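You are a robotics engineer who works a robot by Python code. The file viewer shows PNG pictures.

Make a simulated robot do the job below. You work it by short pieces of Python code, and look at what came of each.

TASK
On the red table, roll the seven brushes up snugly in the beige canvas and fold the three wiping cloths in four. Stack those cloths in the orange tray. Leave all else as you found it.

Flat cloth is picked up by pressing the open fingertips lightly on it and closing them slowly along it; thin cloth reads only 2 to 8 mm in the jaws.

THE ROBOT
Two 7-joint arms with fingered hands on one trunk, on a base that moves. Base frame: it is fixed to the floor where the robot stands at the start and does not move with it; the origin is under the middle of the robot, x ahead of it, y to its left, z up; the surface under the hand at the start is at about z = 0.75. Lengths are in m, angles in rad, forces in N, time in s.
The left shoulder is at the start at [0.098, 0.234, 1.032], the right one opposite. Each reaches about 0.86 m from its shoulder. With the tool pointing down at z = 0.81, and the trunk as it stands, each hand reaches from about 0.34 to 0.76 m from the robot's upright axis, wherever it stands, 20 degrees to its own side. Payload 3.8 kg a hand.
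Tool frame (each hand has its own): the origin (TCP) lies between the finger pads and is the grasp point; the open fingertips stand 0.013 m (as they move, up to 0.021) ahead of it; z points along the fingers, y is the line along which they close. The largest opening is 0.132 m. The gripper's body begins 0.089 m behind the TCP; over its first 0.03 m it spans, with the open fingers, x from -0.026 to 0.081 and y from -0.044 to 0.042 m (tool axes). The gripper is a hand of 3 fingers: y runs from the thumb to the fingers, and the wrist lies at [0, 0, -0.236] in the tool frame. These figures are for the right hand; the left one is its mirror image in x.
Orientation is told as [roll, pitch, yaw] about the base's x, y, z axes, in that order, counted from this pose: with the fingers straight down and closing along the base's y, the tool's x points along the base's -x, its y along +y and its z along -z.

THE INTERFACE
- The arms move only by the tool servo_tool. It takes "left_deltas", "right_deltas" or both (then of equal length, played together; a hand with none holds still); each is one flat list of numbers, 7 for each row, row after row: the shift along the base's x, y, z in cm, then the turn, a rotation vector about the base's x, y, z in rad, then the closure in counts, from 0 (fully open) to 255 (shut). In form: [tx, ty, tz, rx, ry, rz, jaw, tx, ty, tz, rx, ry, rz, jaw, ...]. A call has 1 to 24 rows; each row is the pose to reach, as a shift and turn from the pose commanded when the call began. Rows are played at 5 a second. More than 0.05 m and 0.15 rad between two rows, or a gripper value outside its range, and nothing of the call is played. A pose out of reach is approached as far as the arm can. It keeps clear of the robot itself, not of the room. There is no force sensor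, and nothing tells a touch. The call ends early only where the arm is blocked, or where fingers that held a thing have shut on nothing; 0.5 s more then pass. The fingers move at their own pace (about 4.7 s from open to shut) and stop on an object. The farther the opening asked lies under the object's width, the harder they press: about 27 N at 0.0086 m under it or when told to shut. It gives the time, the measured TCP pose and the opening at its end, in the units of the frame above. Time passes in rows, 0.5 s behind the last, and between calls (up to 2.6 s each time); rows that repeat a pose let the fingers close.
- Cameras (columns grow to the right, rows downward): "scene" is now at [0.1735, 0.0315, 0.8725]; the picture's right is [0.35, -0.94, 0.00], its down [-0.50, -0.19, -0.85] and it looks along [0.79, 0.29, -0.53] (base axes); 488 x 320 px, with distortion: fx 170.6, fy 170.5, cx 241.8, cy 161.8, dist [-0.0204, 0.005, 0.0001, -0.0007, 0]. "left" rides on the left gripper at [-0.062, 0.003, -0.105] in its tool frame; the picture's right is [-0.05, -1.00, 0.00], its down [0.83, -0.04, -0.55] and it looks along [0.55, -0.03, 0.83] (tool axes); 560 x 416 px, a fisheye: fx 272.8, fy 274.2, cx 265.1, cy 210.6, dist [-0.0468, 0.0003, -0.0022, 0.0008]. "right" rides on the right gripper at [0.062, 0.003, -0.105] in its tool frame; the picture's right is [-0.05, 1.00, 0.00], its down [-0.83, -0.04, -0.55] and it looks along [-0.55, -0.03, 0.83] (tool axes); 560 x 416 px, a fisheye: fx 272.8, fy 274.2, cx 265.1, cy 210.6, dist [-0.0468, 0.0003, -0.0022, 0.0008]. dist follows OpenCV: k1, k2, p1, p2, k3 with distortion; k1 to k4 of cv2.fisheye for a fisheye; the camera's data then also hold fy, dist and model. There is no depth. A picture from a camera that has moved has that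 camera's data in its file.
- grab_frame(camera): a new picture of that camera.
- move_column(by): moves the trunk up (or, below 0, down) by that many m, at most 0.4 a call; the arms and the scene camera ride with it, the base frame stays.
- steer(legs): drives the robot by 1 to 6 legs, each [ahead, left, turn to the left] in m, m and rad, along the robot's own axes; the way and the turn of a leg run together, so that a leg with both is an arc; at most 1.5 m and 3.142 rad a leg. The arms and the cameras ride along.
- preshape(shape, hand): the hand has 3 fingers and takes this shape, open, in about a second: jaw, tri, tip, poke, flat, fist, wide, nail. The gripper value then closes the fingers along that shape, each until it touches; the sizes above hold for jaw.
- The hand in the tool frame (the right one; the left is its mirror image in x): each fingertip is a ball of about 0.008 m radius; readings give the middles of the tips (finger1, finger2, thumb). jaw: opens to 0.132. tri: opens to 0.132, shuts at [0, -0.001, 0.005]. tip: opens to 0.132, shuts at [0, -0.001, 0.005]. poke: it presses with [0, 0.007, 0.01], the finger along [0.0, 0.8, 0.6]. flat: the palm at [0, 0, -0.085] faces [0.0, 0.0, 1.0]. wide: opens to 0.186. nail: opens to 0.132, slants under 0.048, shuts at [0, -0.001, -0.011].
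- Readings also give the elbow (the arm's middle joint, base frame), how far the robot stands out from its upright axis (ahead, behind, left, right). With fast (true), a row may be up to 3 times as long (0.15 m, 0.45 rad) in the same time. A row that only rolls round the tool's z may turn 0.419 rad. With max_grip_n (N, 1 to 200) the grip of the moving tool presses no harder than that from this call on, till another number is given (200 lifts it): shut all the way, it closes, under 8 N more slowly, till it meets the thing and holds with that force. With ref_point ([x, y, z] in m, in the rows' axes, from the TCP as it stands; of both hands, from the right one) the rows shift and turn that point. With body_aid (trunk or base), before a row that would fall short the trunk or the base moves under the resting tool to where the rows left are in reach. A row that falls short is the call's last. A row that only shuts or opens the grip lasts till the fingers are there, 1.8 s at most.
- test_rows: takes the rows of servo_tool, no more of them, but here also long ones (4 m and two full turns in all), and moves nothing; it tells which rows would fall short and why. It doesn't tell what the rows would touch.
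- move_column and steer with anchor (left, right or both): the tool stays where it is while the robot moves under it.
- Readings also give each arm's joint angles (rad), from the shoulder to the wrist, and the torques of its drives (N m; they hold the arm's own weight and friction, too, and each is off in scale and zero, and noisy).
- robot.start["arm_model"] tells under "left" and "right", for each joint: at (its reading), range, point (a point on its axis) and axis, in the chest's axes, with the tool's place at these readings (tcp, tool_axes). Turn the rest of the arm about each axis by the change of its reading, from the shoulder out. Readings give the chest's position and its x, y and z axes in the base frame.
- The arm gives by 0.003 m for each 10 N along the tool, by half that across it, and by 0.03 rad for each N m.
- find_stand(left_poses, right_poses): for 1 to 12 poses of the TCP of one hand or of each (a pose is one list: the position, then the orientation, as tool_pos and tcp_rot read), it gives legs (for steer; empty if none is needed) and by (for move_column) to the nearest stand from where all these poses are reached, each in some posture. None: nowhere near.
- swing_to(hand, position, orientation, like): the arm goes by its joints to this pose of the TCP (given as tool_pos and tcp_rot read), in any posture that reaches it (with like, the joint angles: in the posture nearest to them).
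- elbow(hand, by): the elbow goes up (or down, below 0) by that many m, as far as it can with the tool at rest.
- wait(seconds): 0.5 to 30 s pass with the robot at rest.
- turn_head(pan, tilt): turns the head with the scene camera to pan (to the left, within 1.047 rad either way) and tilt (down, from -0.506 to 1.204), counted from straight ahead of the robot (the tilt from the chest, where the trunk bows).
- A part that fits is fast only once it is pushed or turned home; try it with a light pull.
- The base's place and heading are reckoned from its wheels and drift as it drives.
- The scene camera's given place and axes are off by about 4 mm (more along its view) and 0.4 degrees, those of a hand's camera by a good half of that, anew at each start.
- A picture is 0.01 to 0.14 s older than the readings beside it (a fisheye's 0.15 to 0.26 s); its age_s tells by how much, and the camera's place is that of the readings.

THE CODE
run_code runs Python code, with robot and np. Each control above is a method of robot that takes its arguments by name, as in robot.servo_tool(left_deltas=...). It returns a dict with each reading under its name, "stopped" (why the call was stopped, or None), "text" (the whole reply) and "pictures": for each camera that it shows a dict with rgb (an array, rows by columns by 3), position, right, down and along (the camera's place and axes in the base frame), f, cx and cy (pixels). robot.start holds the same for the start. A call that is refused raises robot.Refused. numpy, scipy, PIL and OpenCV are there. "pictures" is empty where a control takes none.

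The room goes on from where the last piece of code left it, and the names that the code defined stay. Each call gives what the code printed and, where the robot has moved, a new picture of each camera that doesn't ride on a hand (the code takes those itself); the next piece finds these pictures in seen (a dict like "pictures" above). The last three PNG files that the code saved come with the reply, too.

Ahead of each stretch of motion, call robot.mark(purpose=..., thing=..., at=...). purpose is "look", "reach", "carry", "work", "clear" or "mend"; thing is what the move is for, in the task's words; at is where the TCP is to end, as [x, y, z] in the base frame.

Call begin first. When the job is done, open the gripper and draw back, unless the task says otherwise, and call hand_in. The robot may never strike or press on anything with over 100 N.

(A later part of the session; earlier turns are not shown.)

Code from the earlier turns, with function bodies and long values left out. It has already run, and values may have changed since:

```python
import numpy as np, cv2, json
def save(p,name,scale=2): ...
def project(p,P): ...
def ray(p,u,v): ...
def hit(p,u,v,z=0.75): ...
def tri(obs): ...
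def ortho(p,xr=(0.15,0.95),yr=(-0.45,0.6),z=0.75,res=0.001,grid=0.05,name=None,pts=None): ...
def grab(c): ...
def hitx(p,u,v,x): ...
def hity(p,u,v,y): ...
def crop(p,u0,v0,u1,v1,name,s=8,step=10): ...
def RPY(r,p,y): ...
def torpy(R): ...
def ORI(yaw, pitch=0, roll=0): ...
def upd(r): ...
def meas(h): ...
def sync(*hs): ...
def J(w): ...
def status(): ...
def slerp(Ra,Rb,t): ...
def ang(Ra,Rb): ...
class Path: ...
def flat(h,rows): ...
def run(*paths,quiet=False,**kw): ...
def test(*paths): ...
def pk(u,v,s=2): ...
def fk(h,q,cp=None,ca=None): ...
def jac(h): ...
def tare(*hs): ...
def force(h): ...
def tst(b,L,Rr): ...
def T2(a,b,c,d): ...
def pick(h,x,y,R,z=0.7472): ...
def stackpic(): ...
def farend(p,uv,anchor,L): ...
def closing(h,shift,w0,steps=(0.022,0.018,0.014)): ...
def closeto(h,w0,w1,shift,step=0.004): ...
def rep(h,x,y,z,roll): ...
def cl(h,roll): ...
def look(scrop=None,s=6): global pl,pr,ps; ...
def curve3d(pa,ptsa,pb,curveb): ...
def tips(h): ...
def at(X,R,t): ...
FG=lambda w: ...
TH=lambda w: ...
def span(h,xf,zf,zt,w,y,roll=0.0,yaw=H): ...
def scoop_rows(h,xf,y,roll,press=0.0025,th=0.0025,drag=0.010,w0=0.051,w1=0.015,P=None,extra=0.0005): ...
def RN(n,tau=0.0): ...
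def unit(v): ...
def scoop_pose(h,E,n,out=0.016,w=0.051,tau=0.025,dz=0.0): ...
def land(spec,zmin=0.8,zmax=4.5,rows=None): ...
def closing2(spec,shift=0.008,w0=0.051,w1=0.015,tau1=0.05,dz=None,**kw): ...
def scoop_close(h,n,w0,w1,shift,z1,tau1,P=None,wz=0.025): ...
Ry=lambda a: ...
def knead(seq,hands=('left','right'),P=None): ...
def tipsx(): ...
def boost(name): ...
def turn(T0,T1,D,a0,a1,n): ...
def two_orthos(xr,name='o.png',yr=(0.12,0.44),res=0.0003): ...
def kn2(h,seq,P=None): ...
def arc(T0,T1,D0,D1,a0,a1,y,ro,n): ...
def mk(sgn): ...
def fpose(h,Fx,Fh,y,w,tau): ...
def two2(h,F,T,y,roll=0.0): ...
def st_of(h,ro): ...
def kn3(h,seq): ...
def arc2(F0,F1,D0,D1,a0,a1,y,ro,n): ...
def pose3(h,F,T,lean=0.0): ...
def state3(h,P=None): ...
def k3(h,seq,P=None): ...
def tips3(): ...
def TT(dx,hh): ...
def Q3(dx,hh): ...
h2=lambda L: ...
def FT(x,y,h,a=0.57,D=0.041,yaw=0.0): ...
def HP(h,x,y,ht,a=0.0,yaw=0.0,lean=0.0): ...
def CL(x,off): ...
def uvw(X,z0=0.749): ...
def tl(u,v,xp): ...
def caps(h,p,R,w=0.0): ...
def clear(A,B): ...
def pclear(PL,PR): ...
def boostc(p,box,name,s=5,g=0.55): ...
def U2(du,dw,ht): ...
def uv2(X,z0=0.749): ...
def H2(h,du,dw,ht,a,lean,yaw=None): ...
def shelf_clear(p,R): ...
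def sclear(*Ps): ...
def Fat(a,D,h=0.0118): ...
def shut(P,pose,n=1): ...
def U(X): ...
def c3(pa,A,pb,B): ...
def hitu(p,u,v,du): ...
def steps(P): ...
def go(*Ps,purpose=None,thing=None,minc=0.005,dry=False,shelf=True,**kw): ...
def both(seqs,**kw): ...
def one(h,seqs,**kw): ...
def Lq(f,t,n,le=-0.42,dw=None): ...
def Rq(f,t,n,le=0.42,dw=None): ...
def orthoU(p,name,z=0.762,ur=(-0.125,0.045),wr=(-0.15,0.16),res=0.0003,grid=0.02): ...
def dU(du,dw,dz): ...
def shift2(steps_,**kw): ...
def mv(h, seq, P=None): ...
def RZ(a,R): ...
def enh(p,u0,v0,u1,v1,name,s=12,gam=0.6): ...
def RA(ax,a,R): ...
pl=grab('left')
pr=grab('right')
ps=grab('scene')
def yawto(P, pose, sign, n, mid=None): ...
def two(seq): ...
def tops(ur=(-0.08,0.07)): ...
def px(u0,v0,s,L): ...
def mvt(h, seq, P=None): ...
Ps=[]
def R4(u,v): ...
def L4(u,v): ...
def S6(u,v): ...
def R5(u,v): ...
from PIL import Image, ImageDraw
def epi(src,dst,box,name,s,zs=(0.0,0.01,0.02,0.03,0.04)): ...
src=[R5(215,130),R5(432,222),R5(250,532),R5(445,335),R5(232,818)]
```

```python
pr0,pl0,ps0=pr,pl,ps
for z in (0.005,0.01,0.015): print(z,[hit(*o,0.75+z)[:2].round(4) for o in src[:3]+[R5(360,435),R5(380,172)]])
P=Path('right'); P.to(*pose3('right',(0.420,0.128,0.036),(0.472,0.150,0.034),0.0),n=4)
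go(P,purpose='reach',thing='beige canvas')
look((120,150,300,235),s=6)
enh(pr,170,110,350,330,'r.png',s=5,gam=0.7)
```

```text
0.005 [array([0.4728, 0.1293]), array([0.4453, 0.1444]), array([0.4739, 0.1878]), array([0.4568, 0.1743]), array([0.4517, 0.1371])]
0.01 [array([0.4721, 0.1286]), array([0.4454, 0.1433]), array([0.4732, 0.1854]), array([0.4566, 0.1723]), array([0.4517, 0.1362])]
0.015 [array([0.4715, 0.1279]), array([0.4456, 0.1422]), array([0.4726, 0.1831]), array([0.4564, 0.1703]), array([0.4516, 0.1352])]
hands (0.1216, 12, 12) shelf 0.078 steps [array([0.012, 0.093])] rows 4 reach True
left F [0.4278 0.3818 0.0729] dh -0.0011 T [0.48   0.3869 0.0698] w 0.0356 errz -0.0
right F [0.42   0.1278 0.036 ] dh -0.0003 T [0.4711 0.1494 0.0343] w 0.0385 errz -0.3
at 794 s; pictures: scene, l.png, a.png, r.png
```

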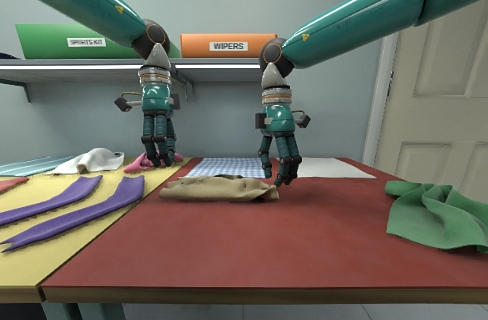

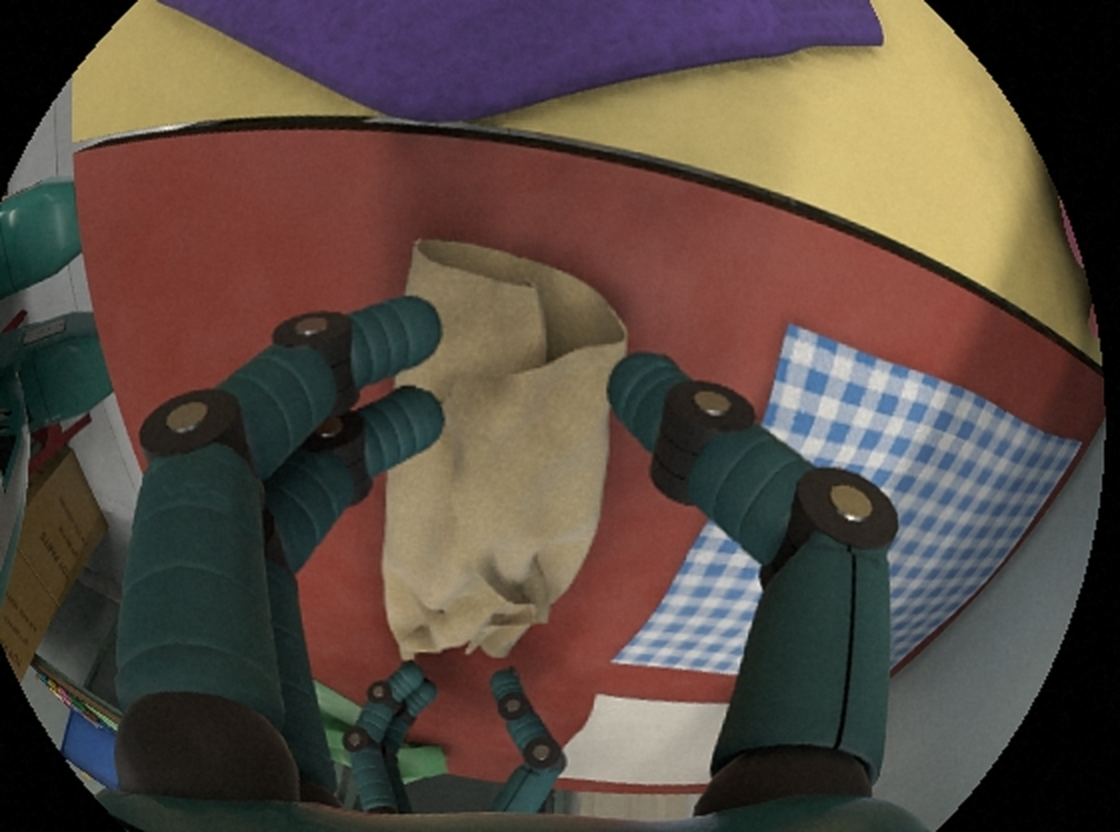

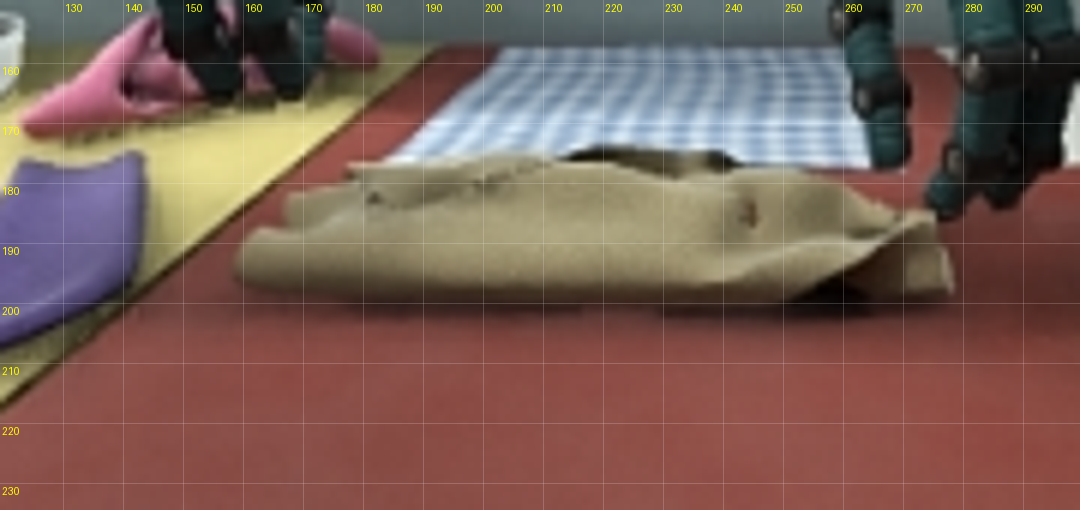

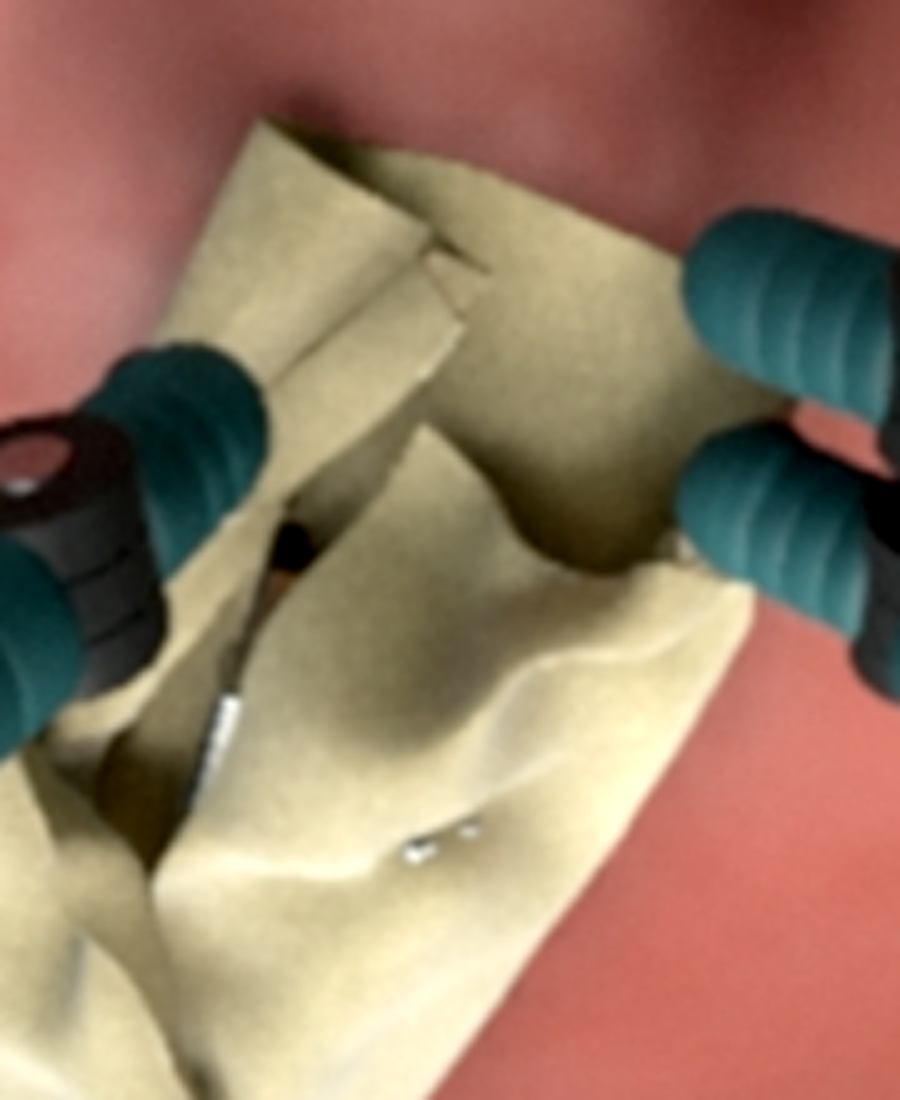

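```python
def N5(u,v): return (pr,170+u/5-0.4,110+v/5-0.4)
def O5(u,v): return (pr0,160+u/5-0.4,70+v/5-0.4)
print(pr['position'])
for nm,o in dict(fold=[O5(215,130),N5(265,122)],ear=[O5(432,222),N5(467,323)],tiny=[O5(432,185),N5(487,273)],knee=[O5(382,175),N5(432,235)],inner=[O5(445,335),N5(425,422)],ferr=[O5(572,725),N5(418,852)],innerlip=[O5(345,835),N5(155,880)],lobe=[O5(312,915),N5(82,935)]).items():
    X,e=tri(o); print(nm,(X-[0,0,0.75]).round(4),np.round(e,4))
enh(pr,215,125,285,205,'a.png',s=13,gam=0.7)
ortho(pr,xr=(0.39,0.50),yr=(0.11,0.25),z=0.758,res=0.00015,grid=0.01,name='r.png')
```

```text
[0.4735 0.0815 0.8958]
fold [0.4724 0.1292 0.0008] [0.0012 0.0012]
ear [0.4444 0.1427 0.0083] [0.0014 0.0014]
tiny [0.4438 0.1381 0.0045] [0.0018 0.0018]
knee [ 4.504e-01  1.374e-01 -4.000e-04] [0.0017 0.0017]
inner [ 0.443   0.1612 -0.0007] [0.0016 0.0016]
ferr [0.4283 0.2119 0.0226] [0.002 0.002]
innerlip [0.4617 0.2265 0.0248] [0.0024 0.0024]
lobe [0.4692 0.2431 0.0239] [0.0016 0.0016]
at 794 s; pictures: a.png, r.png
```

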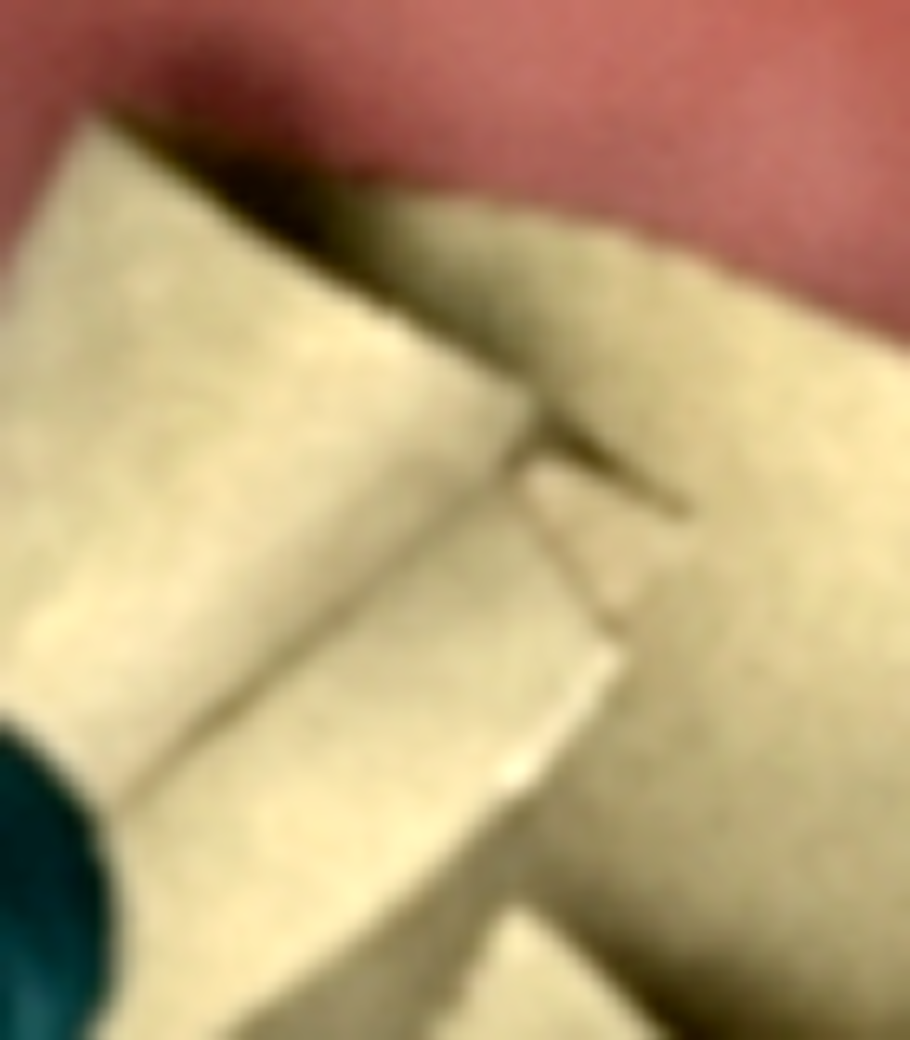

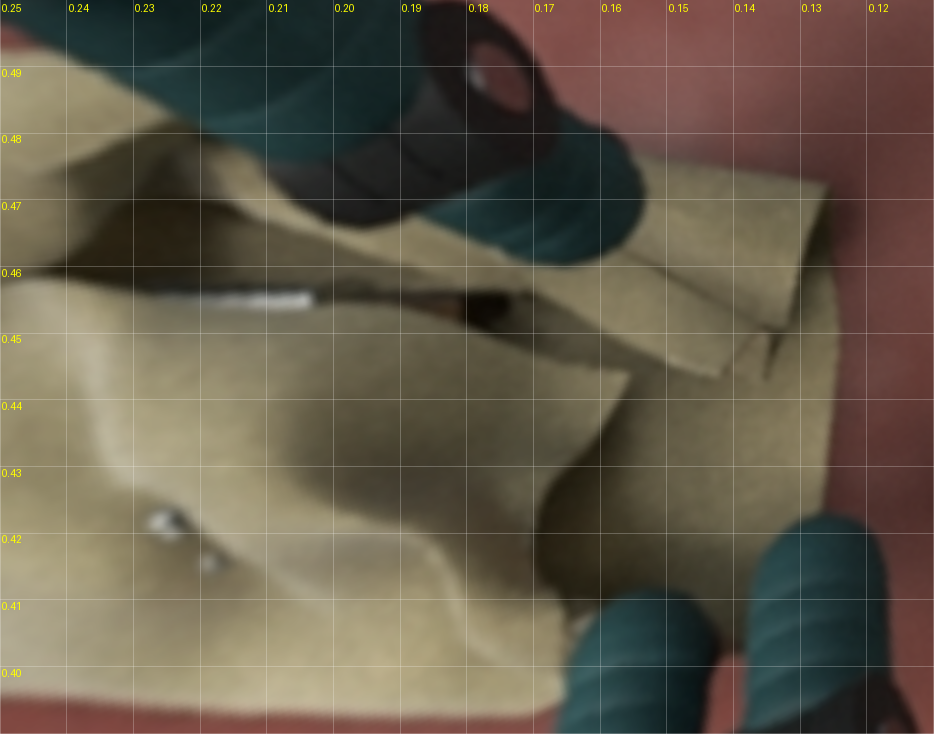

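```python
pr1=pr
P=Path('right'); p,R,j=pose3('right',(0.463,0.221,0.043),(0.514,0.221,0.033),-0.03)
P.to(p,R,j,n=5,via=[P.p+[0.01,0.01,0.03],p+[0,-0.03,0.02]])
go(P,purpose='reach',thing='beige canvas')
look((120,150,300,235),s=6)
enh(pr,190,110,370,330,'r.png',s=5,gam=0.7)
enh(pl,200,220,330,370,'l.png',s=7,gam=0.7)
```

```text
hands (0.0793, 12, 12) shelf 0.0061 steps [array([0.021, 0.087])] rows 5 reach True
left F [0.4278 0.3818 0.0731] dh -0.0011 T [0.48   0.3867 0.07  ] w 0.0356 errz 0.2
right F [0.462  0.2206 0.0437] dh 0.0006 T [0.5139 0.2215 0.0324] w 0.0362 errz -0.1
at 795 s; pictures: scene, a.png, r.png, l.png
```

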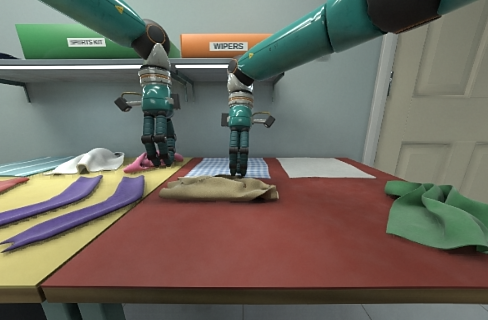

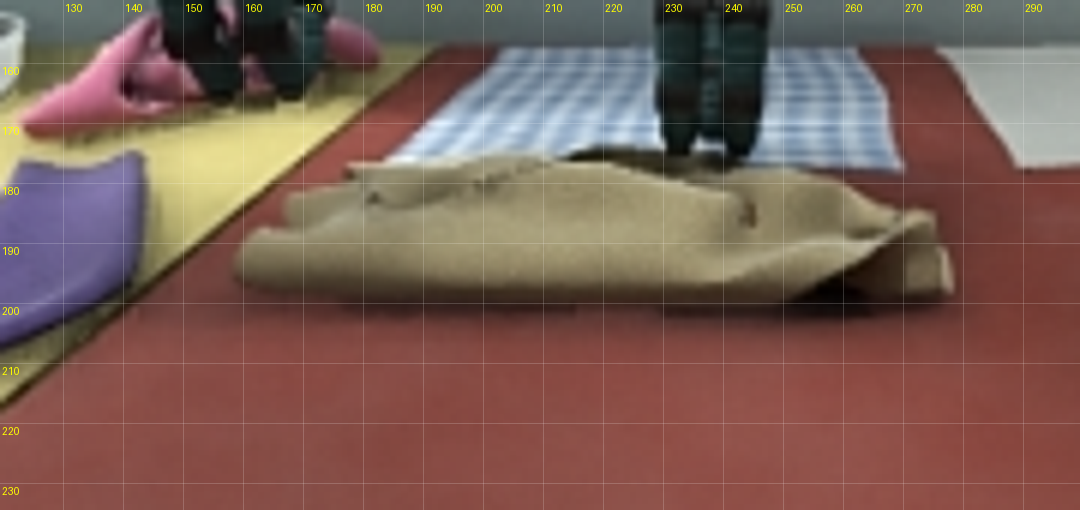

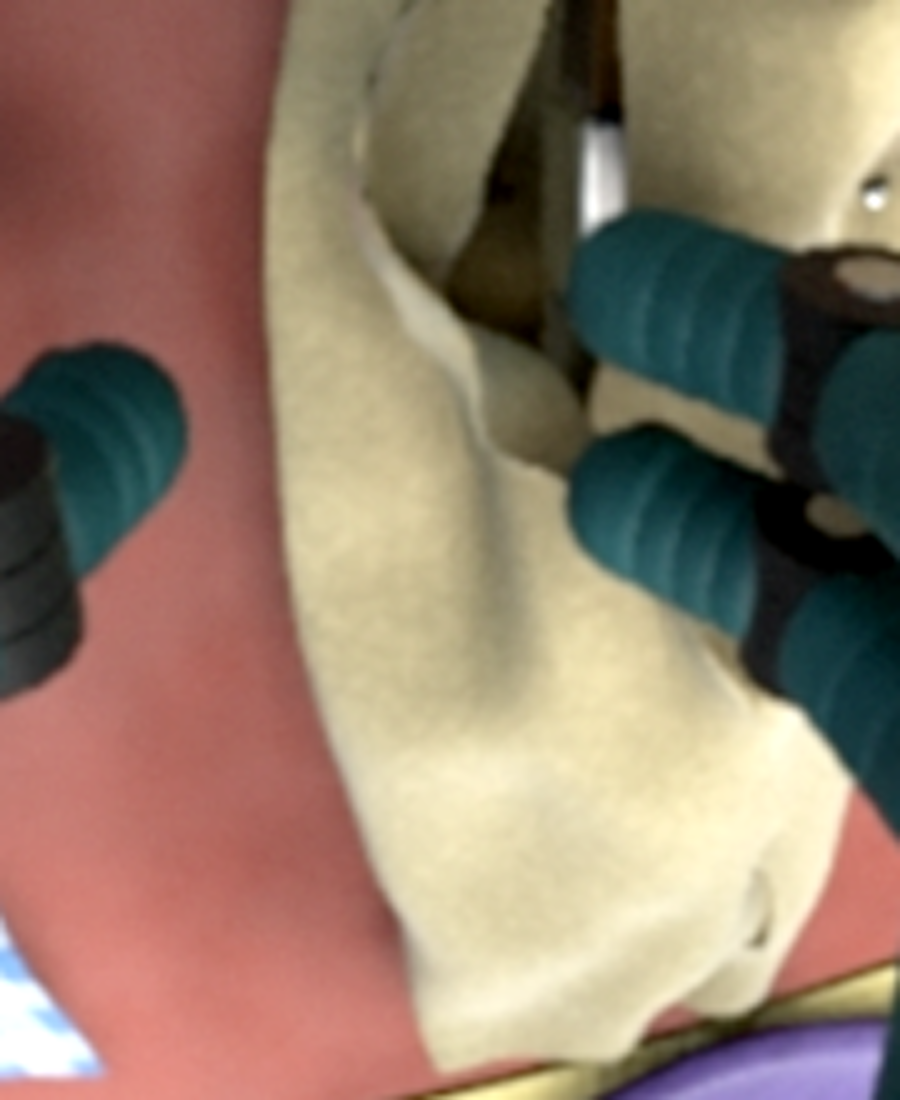

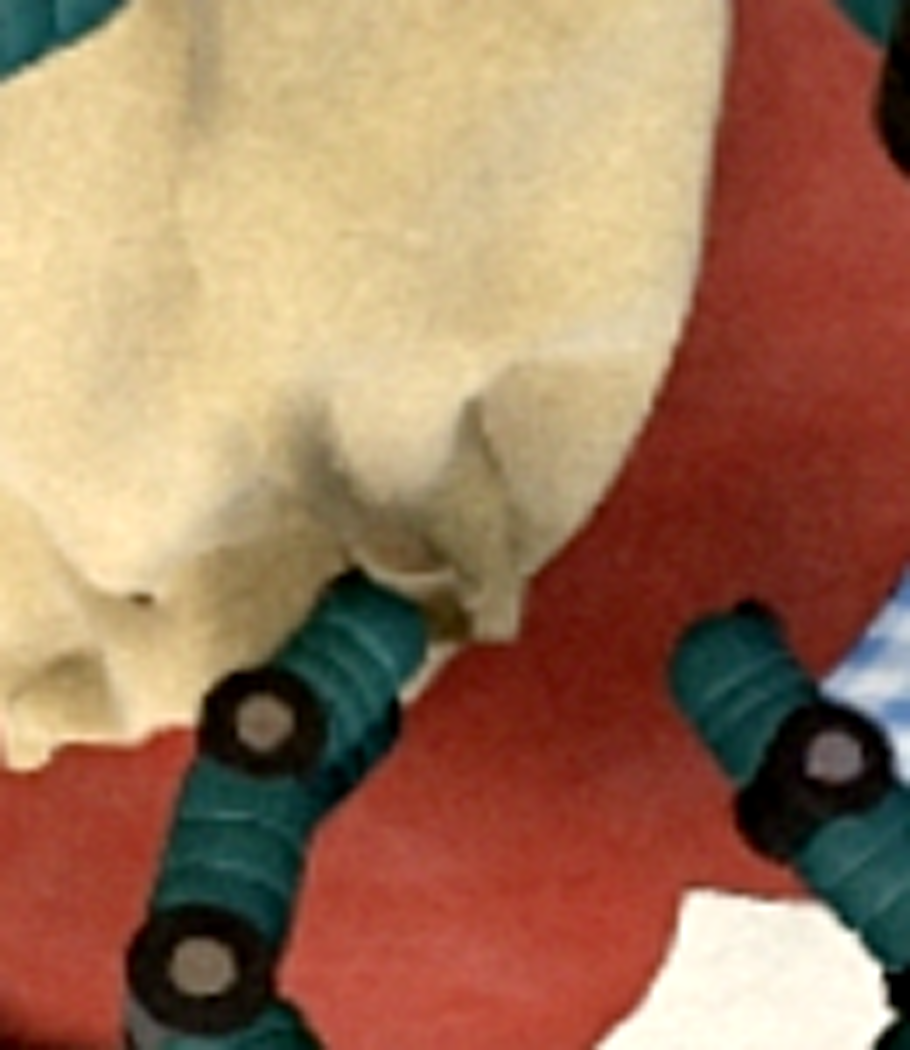

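```python
def M5(u,v): return (pr,190+u/5-0.4,110+v/5-0.4)
def L7(u,v): return (pl,200+u/7-0.43,220+v/7-0.43)
print(pr['position'])
src=[M5(362,195),M5(405,315),M5(470,345),M5(485,440),M5(440,285),M5(490,190)]
for o in src: print([ (hit(*o,0.75+z)[:2]).round(3).tolist() for z in (0.01,0.02,0.03)])
epi(src,pl0,(230,260,295,335),'l.png',14); epi(src,ps0,(200,165,265,195),'a.png',17); epi(src,pr1,(165,205,240,310),'r.png',10)
```

```text
[0.5079 0.1541 0.895 ]
[[0.482, 0.211], [0.484, 0.207], [0.486, 0.203]]
[[0.478, 0.226], [0.48, 0.221], [0.482, 0.216]]
[[0.47, 0.232], [0.473, 0.226], [0.476, 0.22]]
[[0.469, 0.245], [0.472, 0.238], [0.475, 0.232]]
[[0.474, 0.223], [0.476, 0.218], [0.479, 0.213]]
[[0.468, 0.212], [0.471, 0.208], [0.474, 0.204]]
at 795 s; pictures: l.png, a.png, r.png
```

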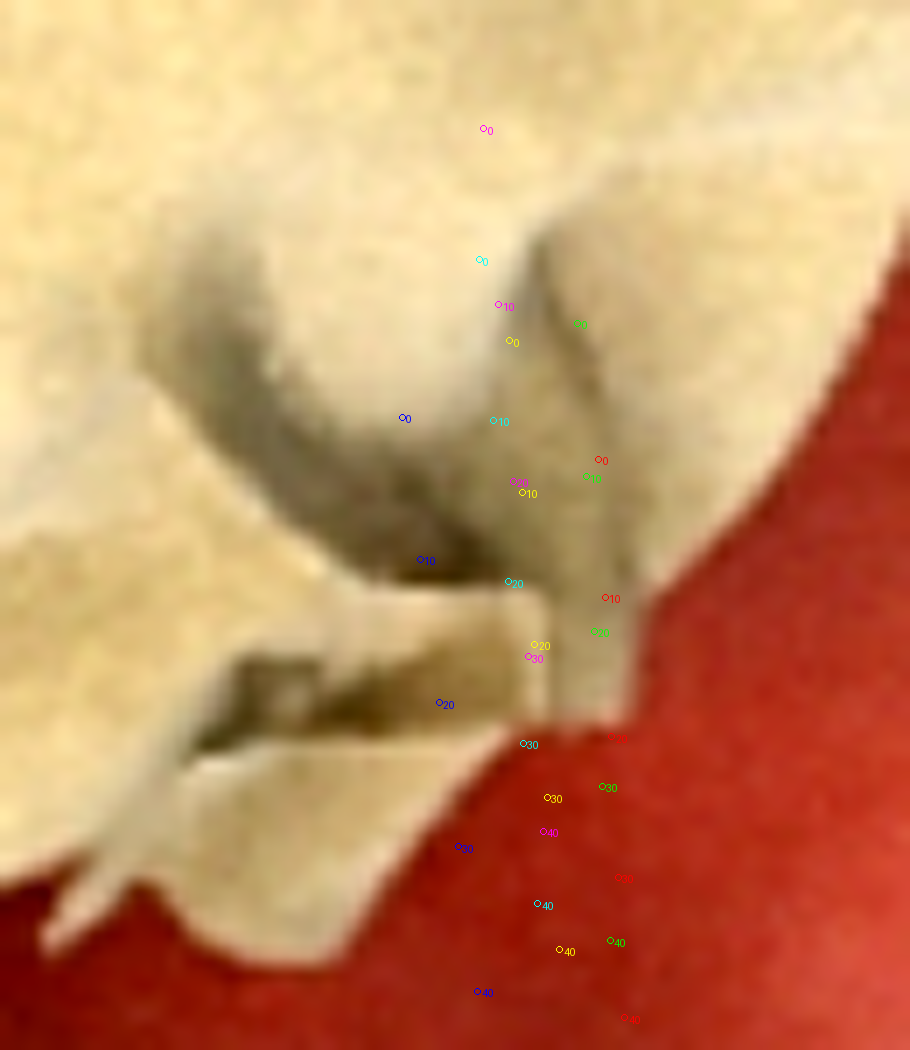

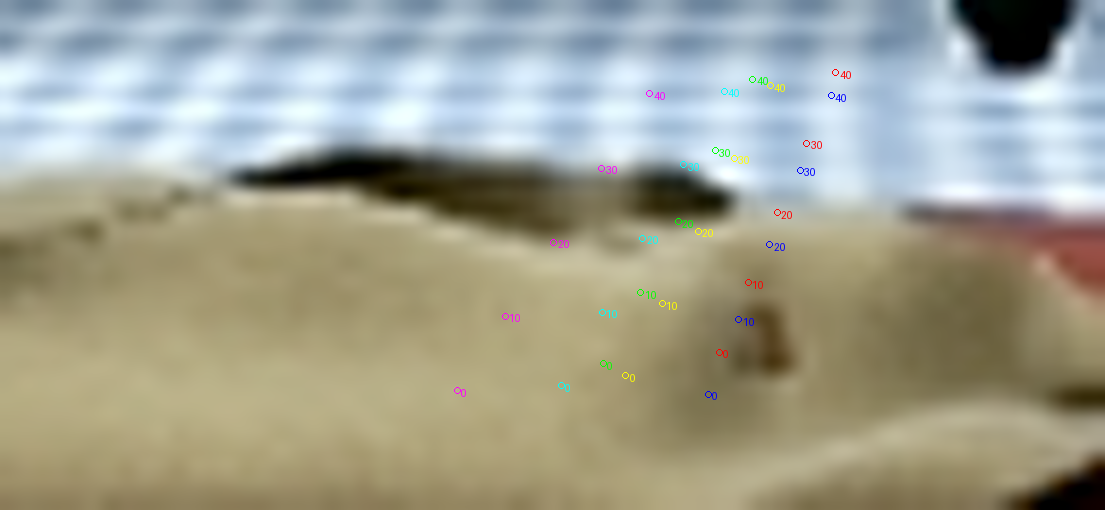

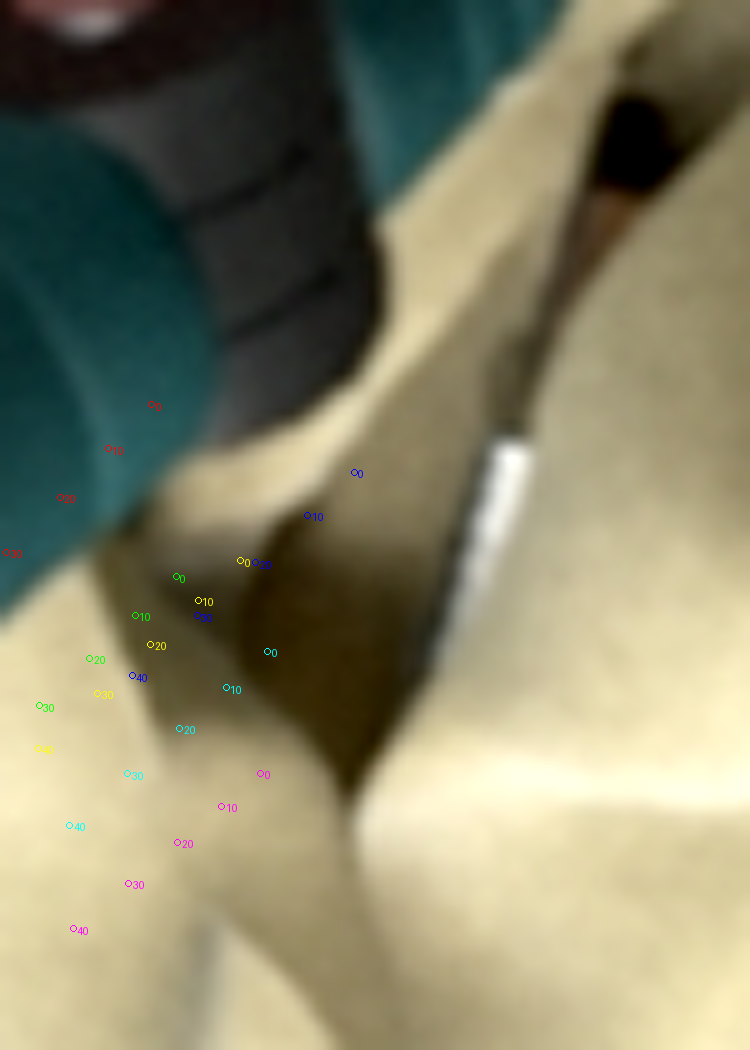

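```python
P=k3('right',[((0.467,0.213,0.028),(0.517,0.214,0.021),-0.03,2),((0.470,0.213,0.014),(0.516,0.214,0.0095),-0.03,2),((0.472,0.213,0.0135),(0.503,0.214,0.0095),-0.03,3),((0.472,0.213,0.0125),(0.495,0.214,0.0095),-0.03,2)])
P.hold(3,255)
go(P,purpose='reach',thing='beige canvas',max_grip_n=20)
look((120,150,300,235),s=6)
enh(pr,190,110,370,330,'r.png',s=5,gam=0.7)
enh(pl,200,220,330,370,'l.png',s=7,gam=0.7)
```

```text
hands (0.0837, 12, 12) shelf 0.0127 steps [array([0.008, 0.029])] rows 12 reach True
left F [0.4278 0.382  0.073 ] dh -0.0011 T [0.48   0.3869 0.0699] w 0.0356 errz 0.1
right F [0.4773 0.213  0.0136] dh 0.0001 T [0.4883 0.2131 0.0133] w 0.004 errz 0.0
at 798 s; pictures: scene, a.png, r.png, l.png
```

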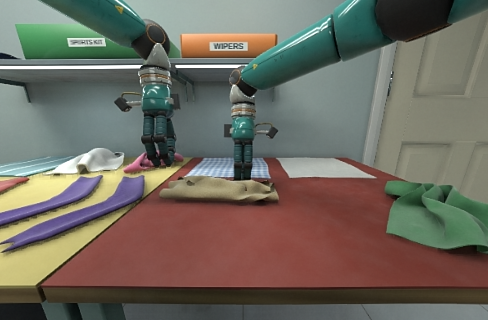

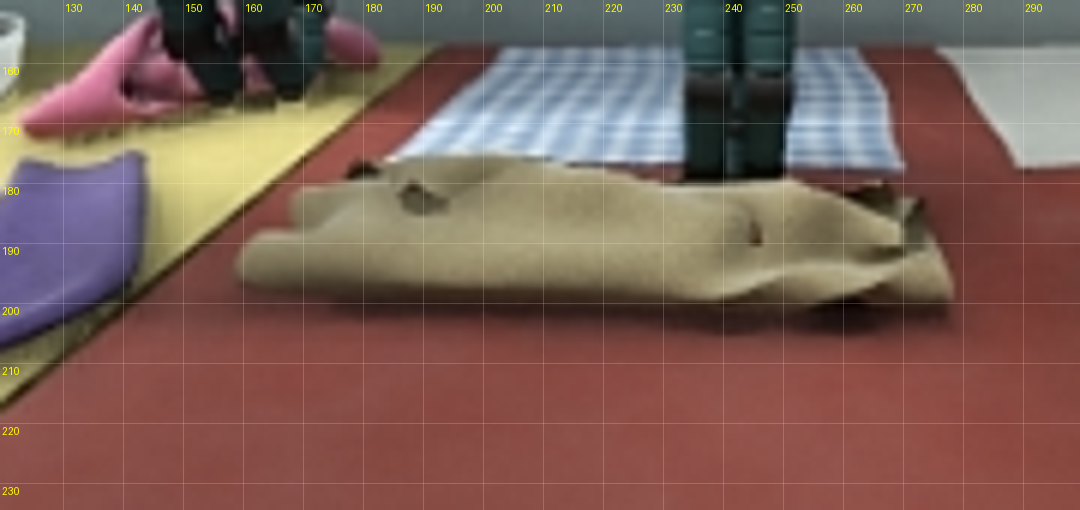

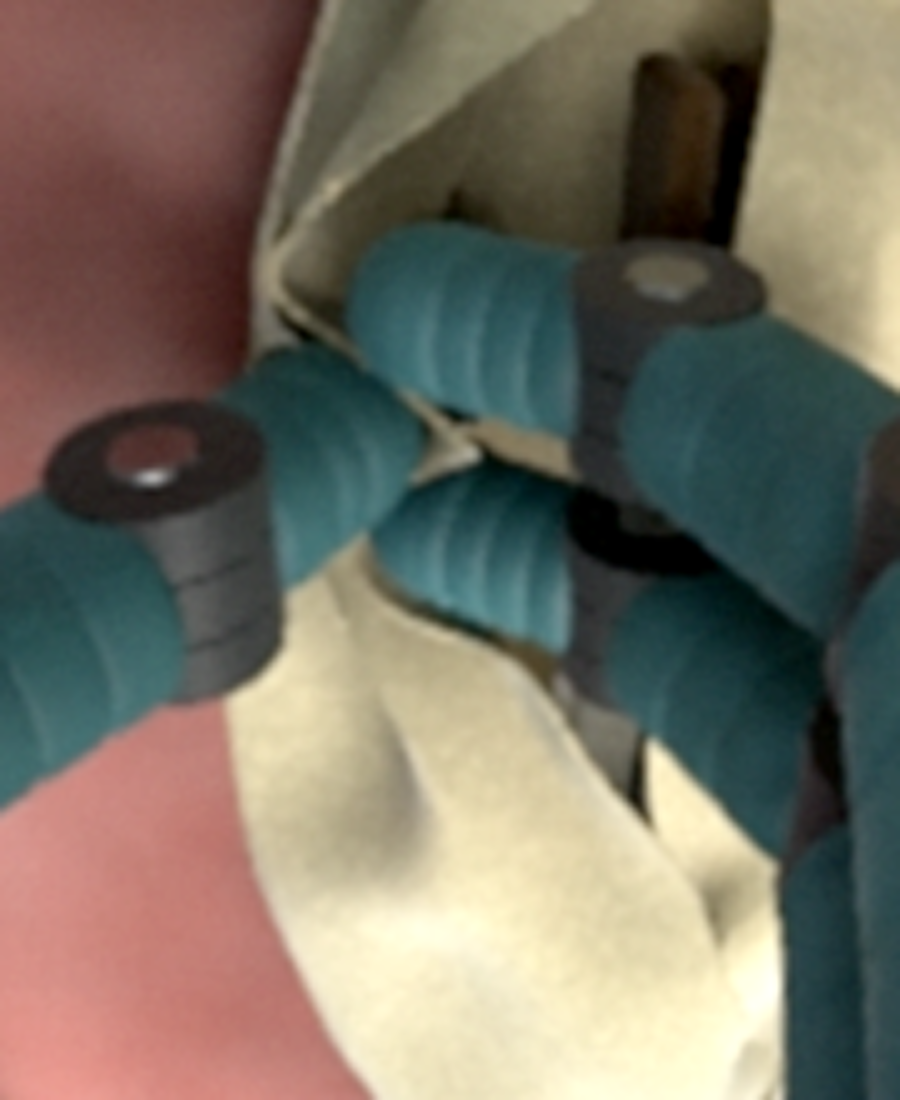

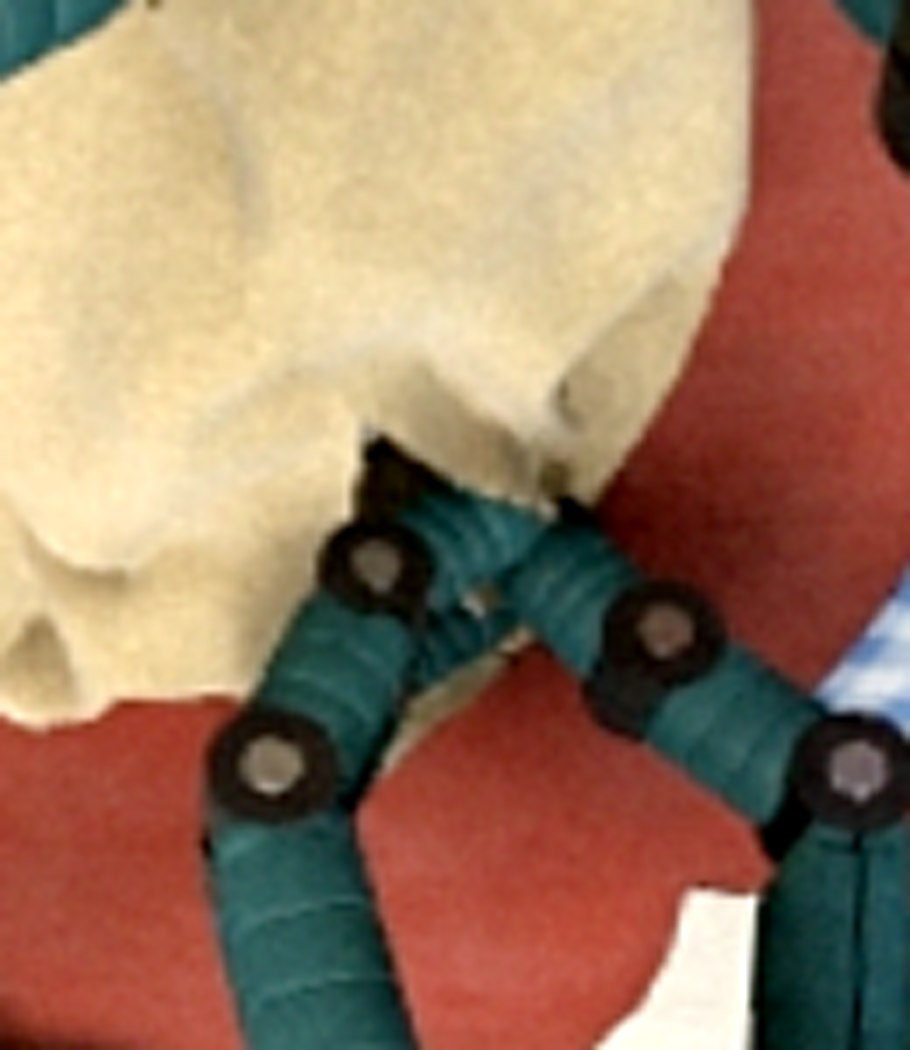

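```python
P=mvt('right',[(-0.002,0,0.02,-0.08,2),(-0.008,-0.002,0.042,-0.2,3)])
go(P,purpose='work',thing='beige canvas')
look((120,150,300,235),s=6)
enh(pr,170,70,390,400,'r.png',s=3.5,gam=0.7)
enh(pl,180,110,340,370,'l.png',s=4.5,gam=0.7)
```

```text
hands (0.0732, 12, 12) shelf 0.0319 steps [array([0.01, 0.04])] rows 5 reach True
left F [0.4278 0.3818 0.0734] dh -0.0011 T [0.48   0.3867 0.0703] w 0.0358 errz 0.5
right F [0.4694 0.2111 0.0548] dh 0.0004 T [0.4798 0.2108 0.057 ] w 0.0022 errz 0.6
at 800 s; pictures: scene, a.png, r.png, l.png
```

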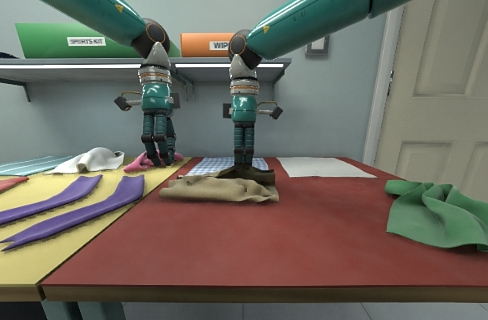

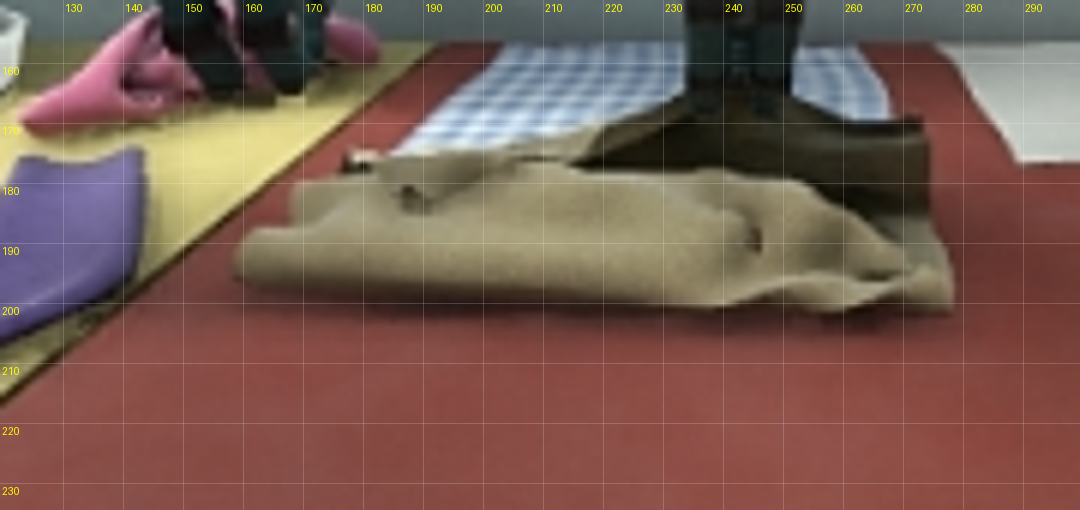

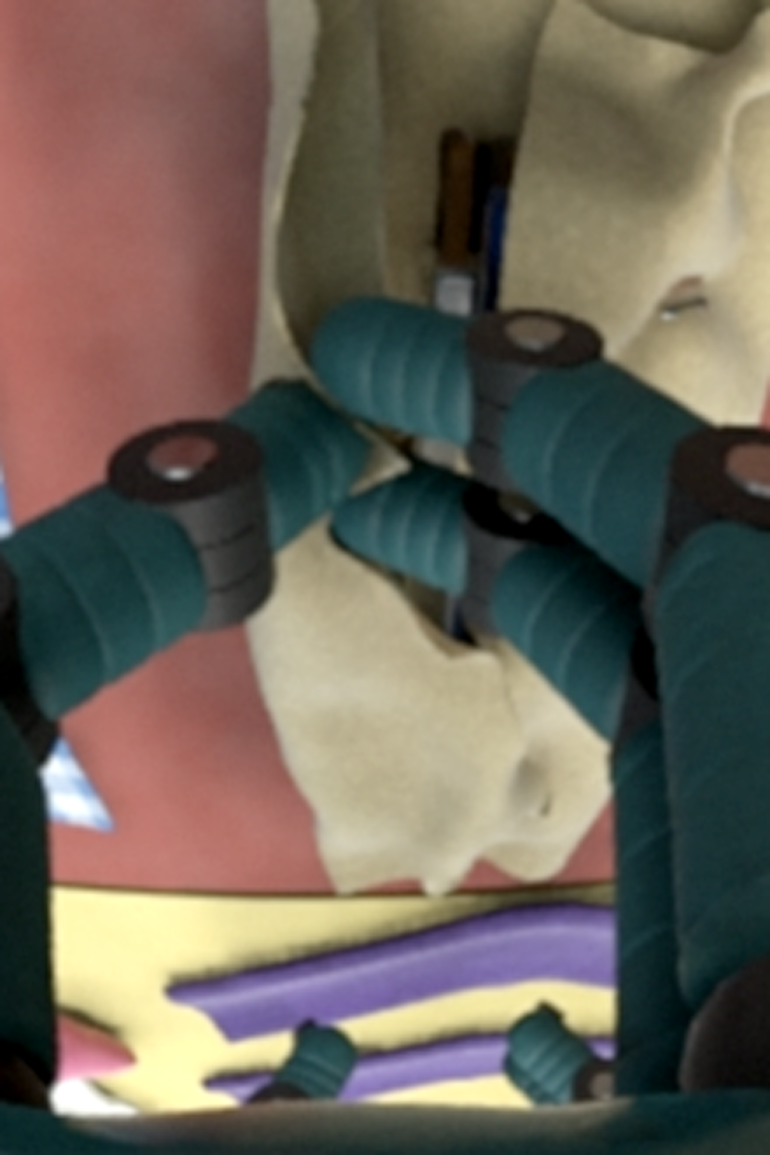

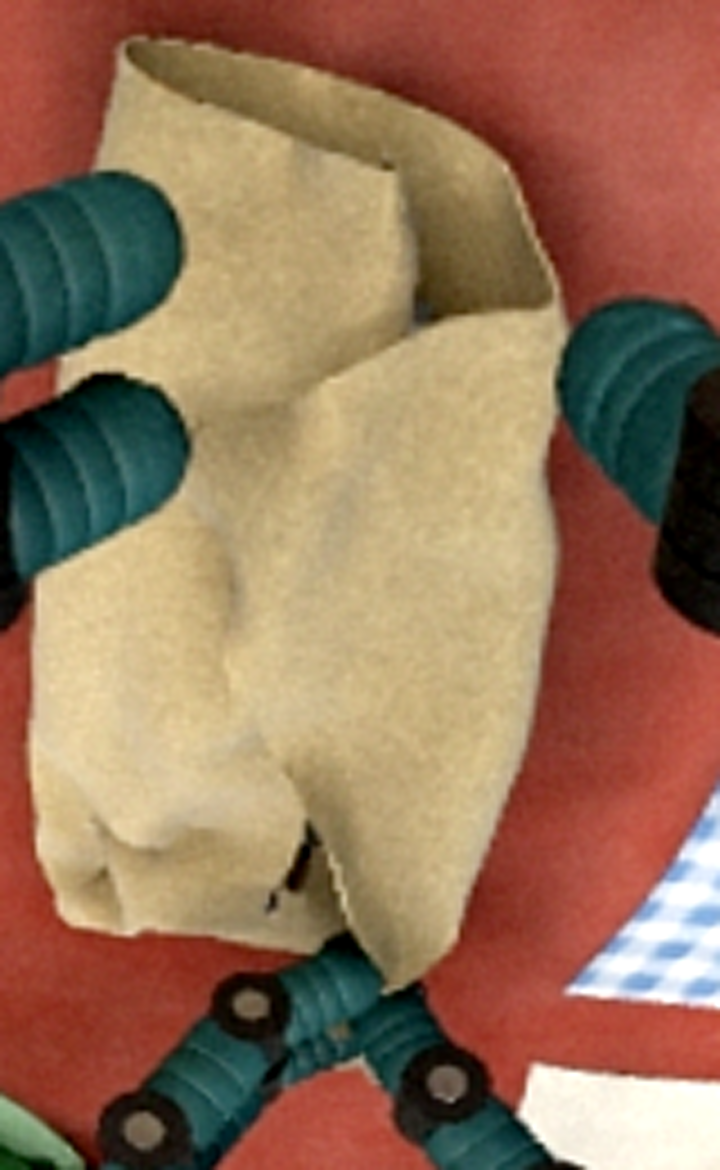

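```python
enh(ps,160,165,225,200,'a.png',s=16,gam=0.7)
enh(pl,200,170,275,260,'l.png',s=12,gam=0.9)
ortho(pr,xr=(0.37,0.52),yr=(0.10,0.41),z=0.765,res=0.0003,grid=0.02,name='r.png')
```

```text
at 800 s; pictures: a.png, l.png, r.png
```

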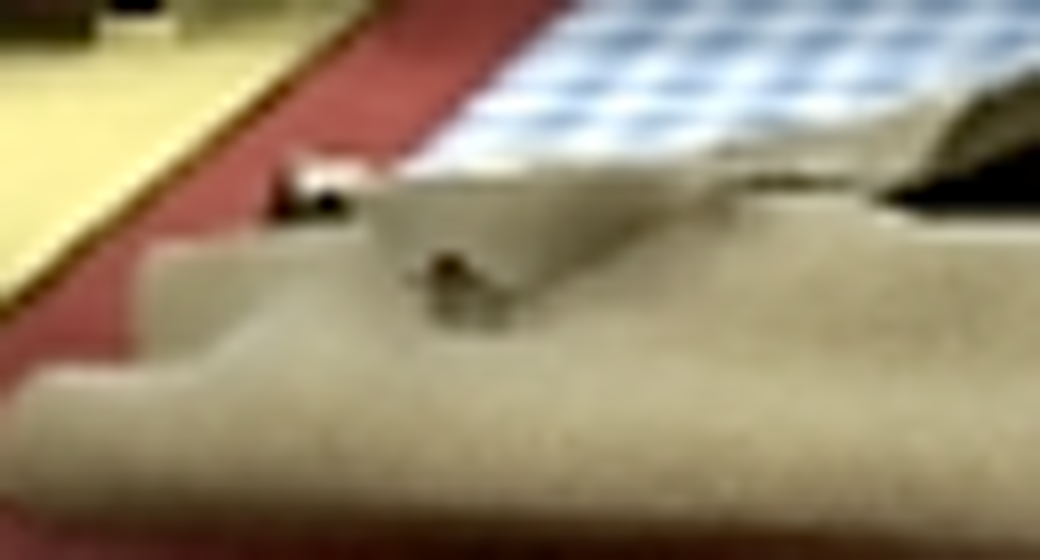

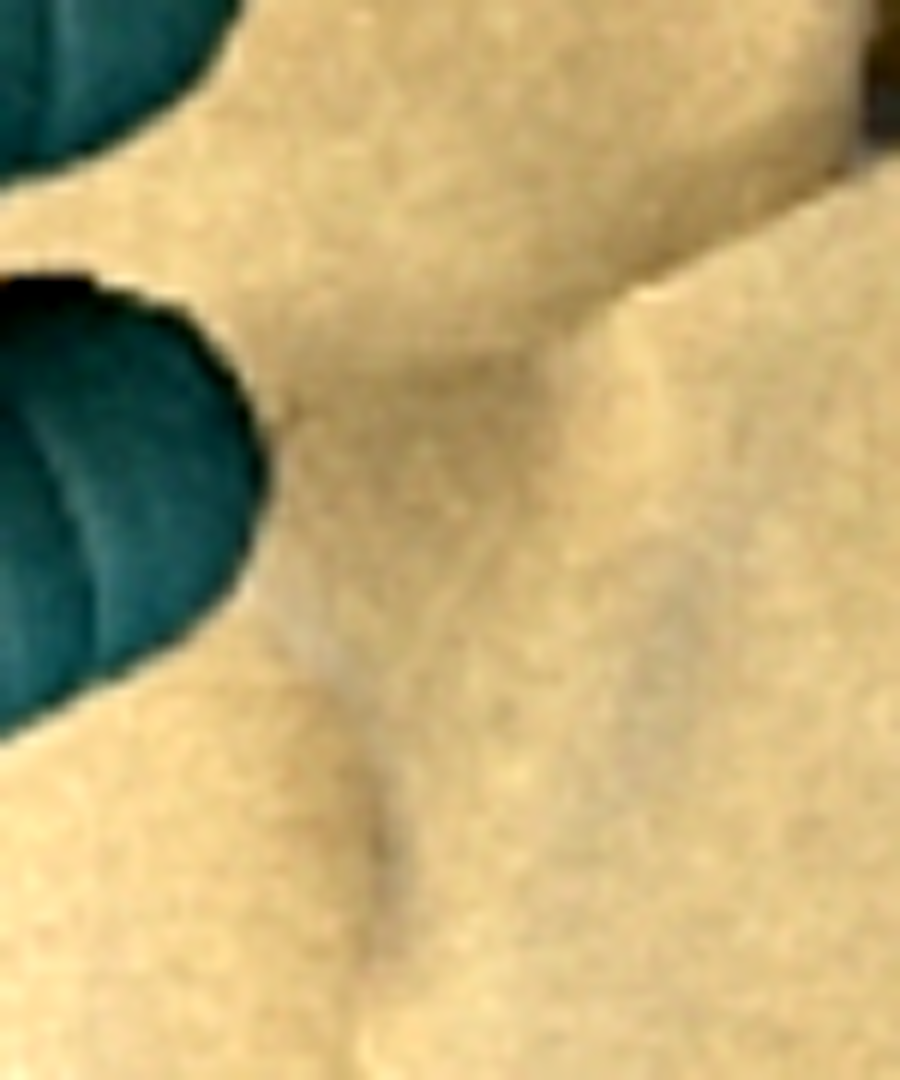

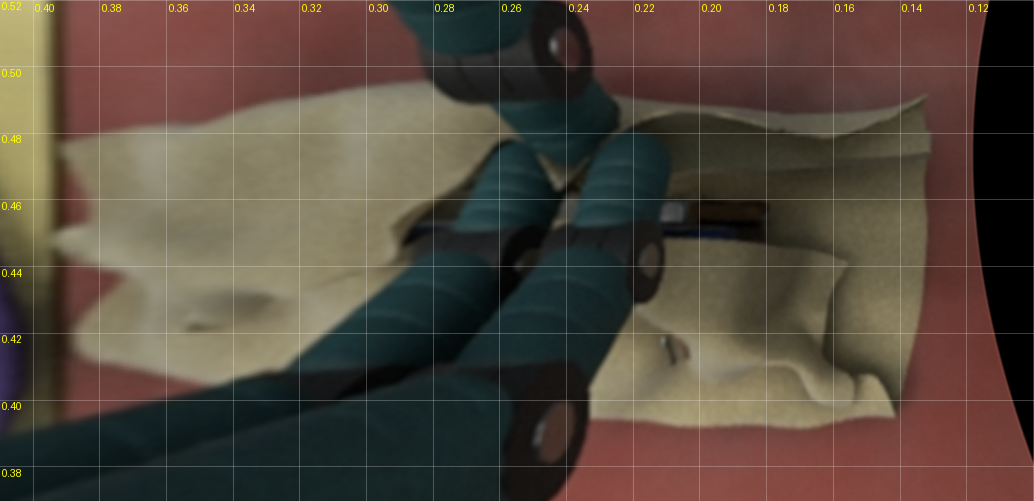

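```python
P=mvt('right',[(0.025,-0.012,-0.006,-0.02,3),(0.045,-0.022,-0.020,-0.04,3)])
go(P,purpose='mend',thing='beige canvas')
look((120,150,300,235),s=6)
enh(pr,170,70,390,400,'r.png',s=3.5,gam=0.7)
enh(pl,180,110,360,370,'l.png',s=4.5,gam=0.7)
```

```text
hands (0.0782, 12, 12) shelf 0.0342 steps [array([0.009, 0.007])] rows 6 reach True
left F [0.4279 0.382  0.073 ] dh -0.0011 T [0.4801 0.3869 0.0699] w 0.0356 errz 0.1
right F [0.5145 0.1894 0.034 ] dh 0.0004 T [0.5248 0.1891 0.0366] w 0.0022 errz 0.0
at 802 s; pictures: scene, a.png, r.png, l.png
```

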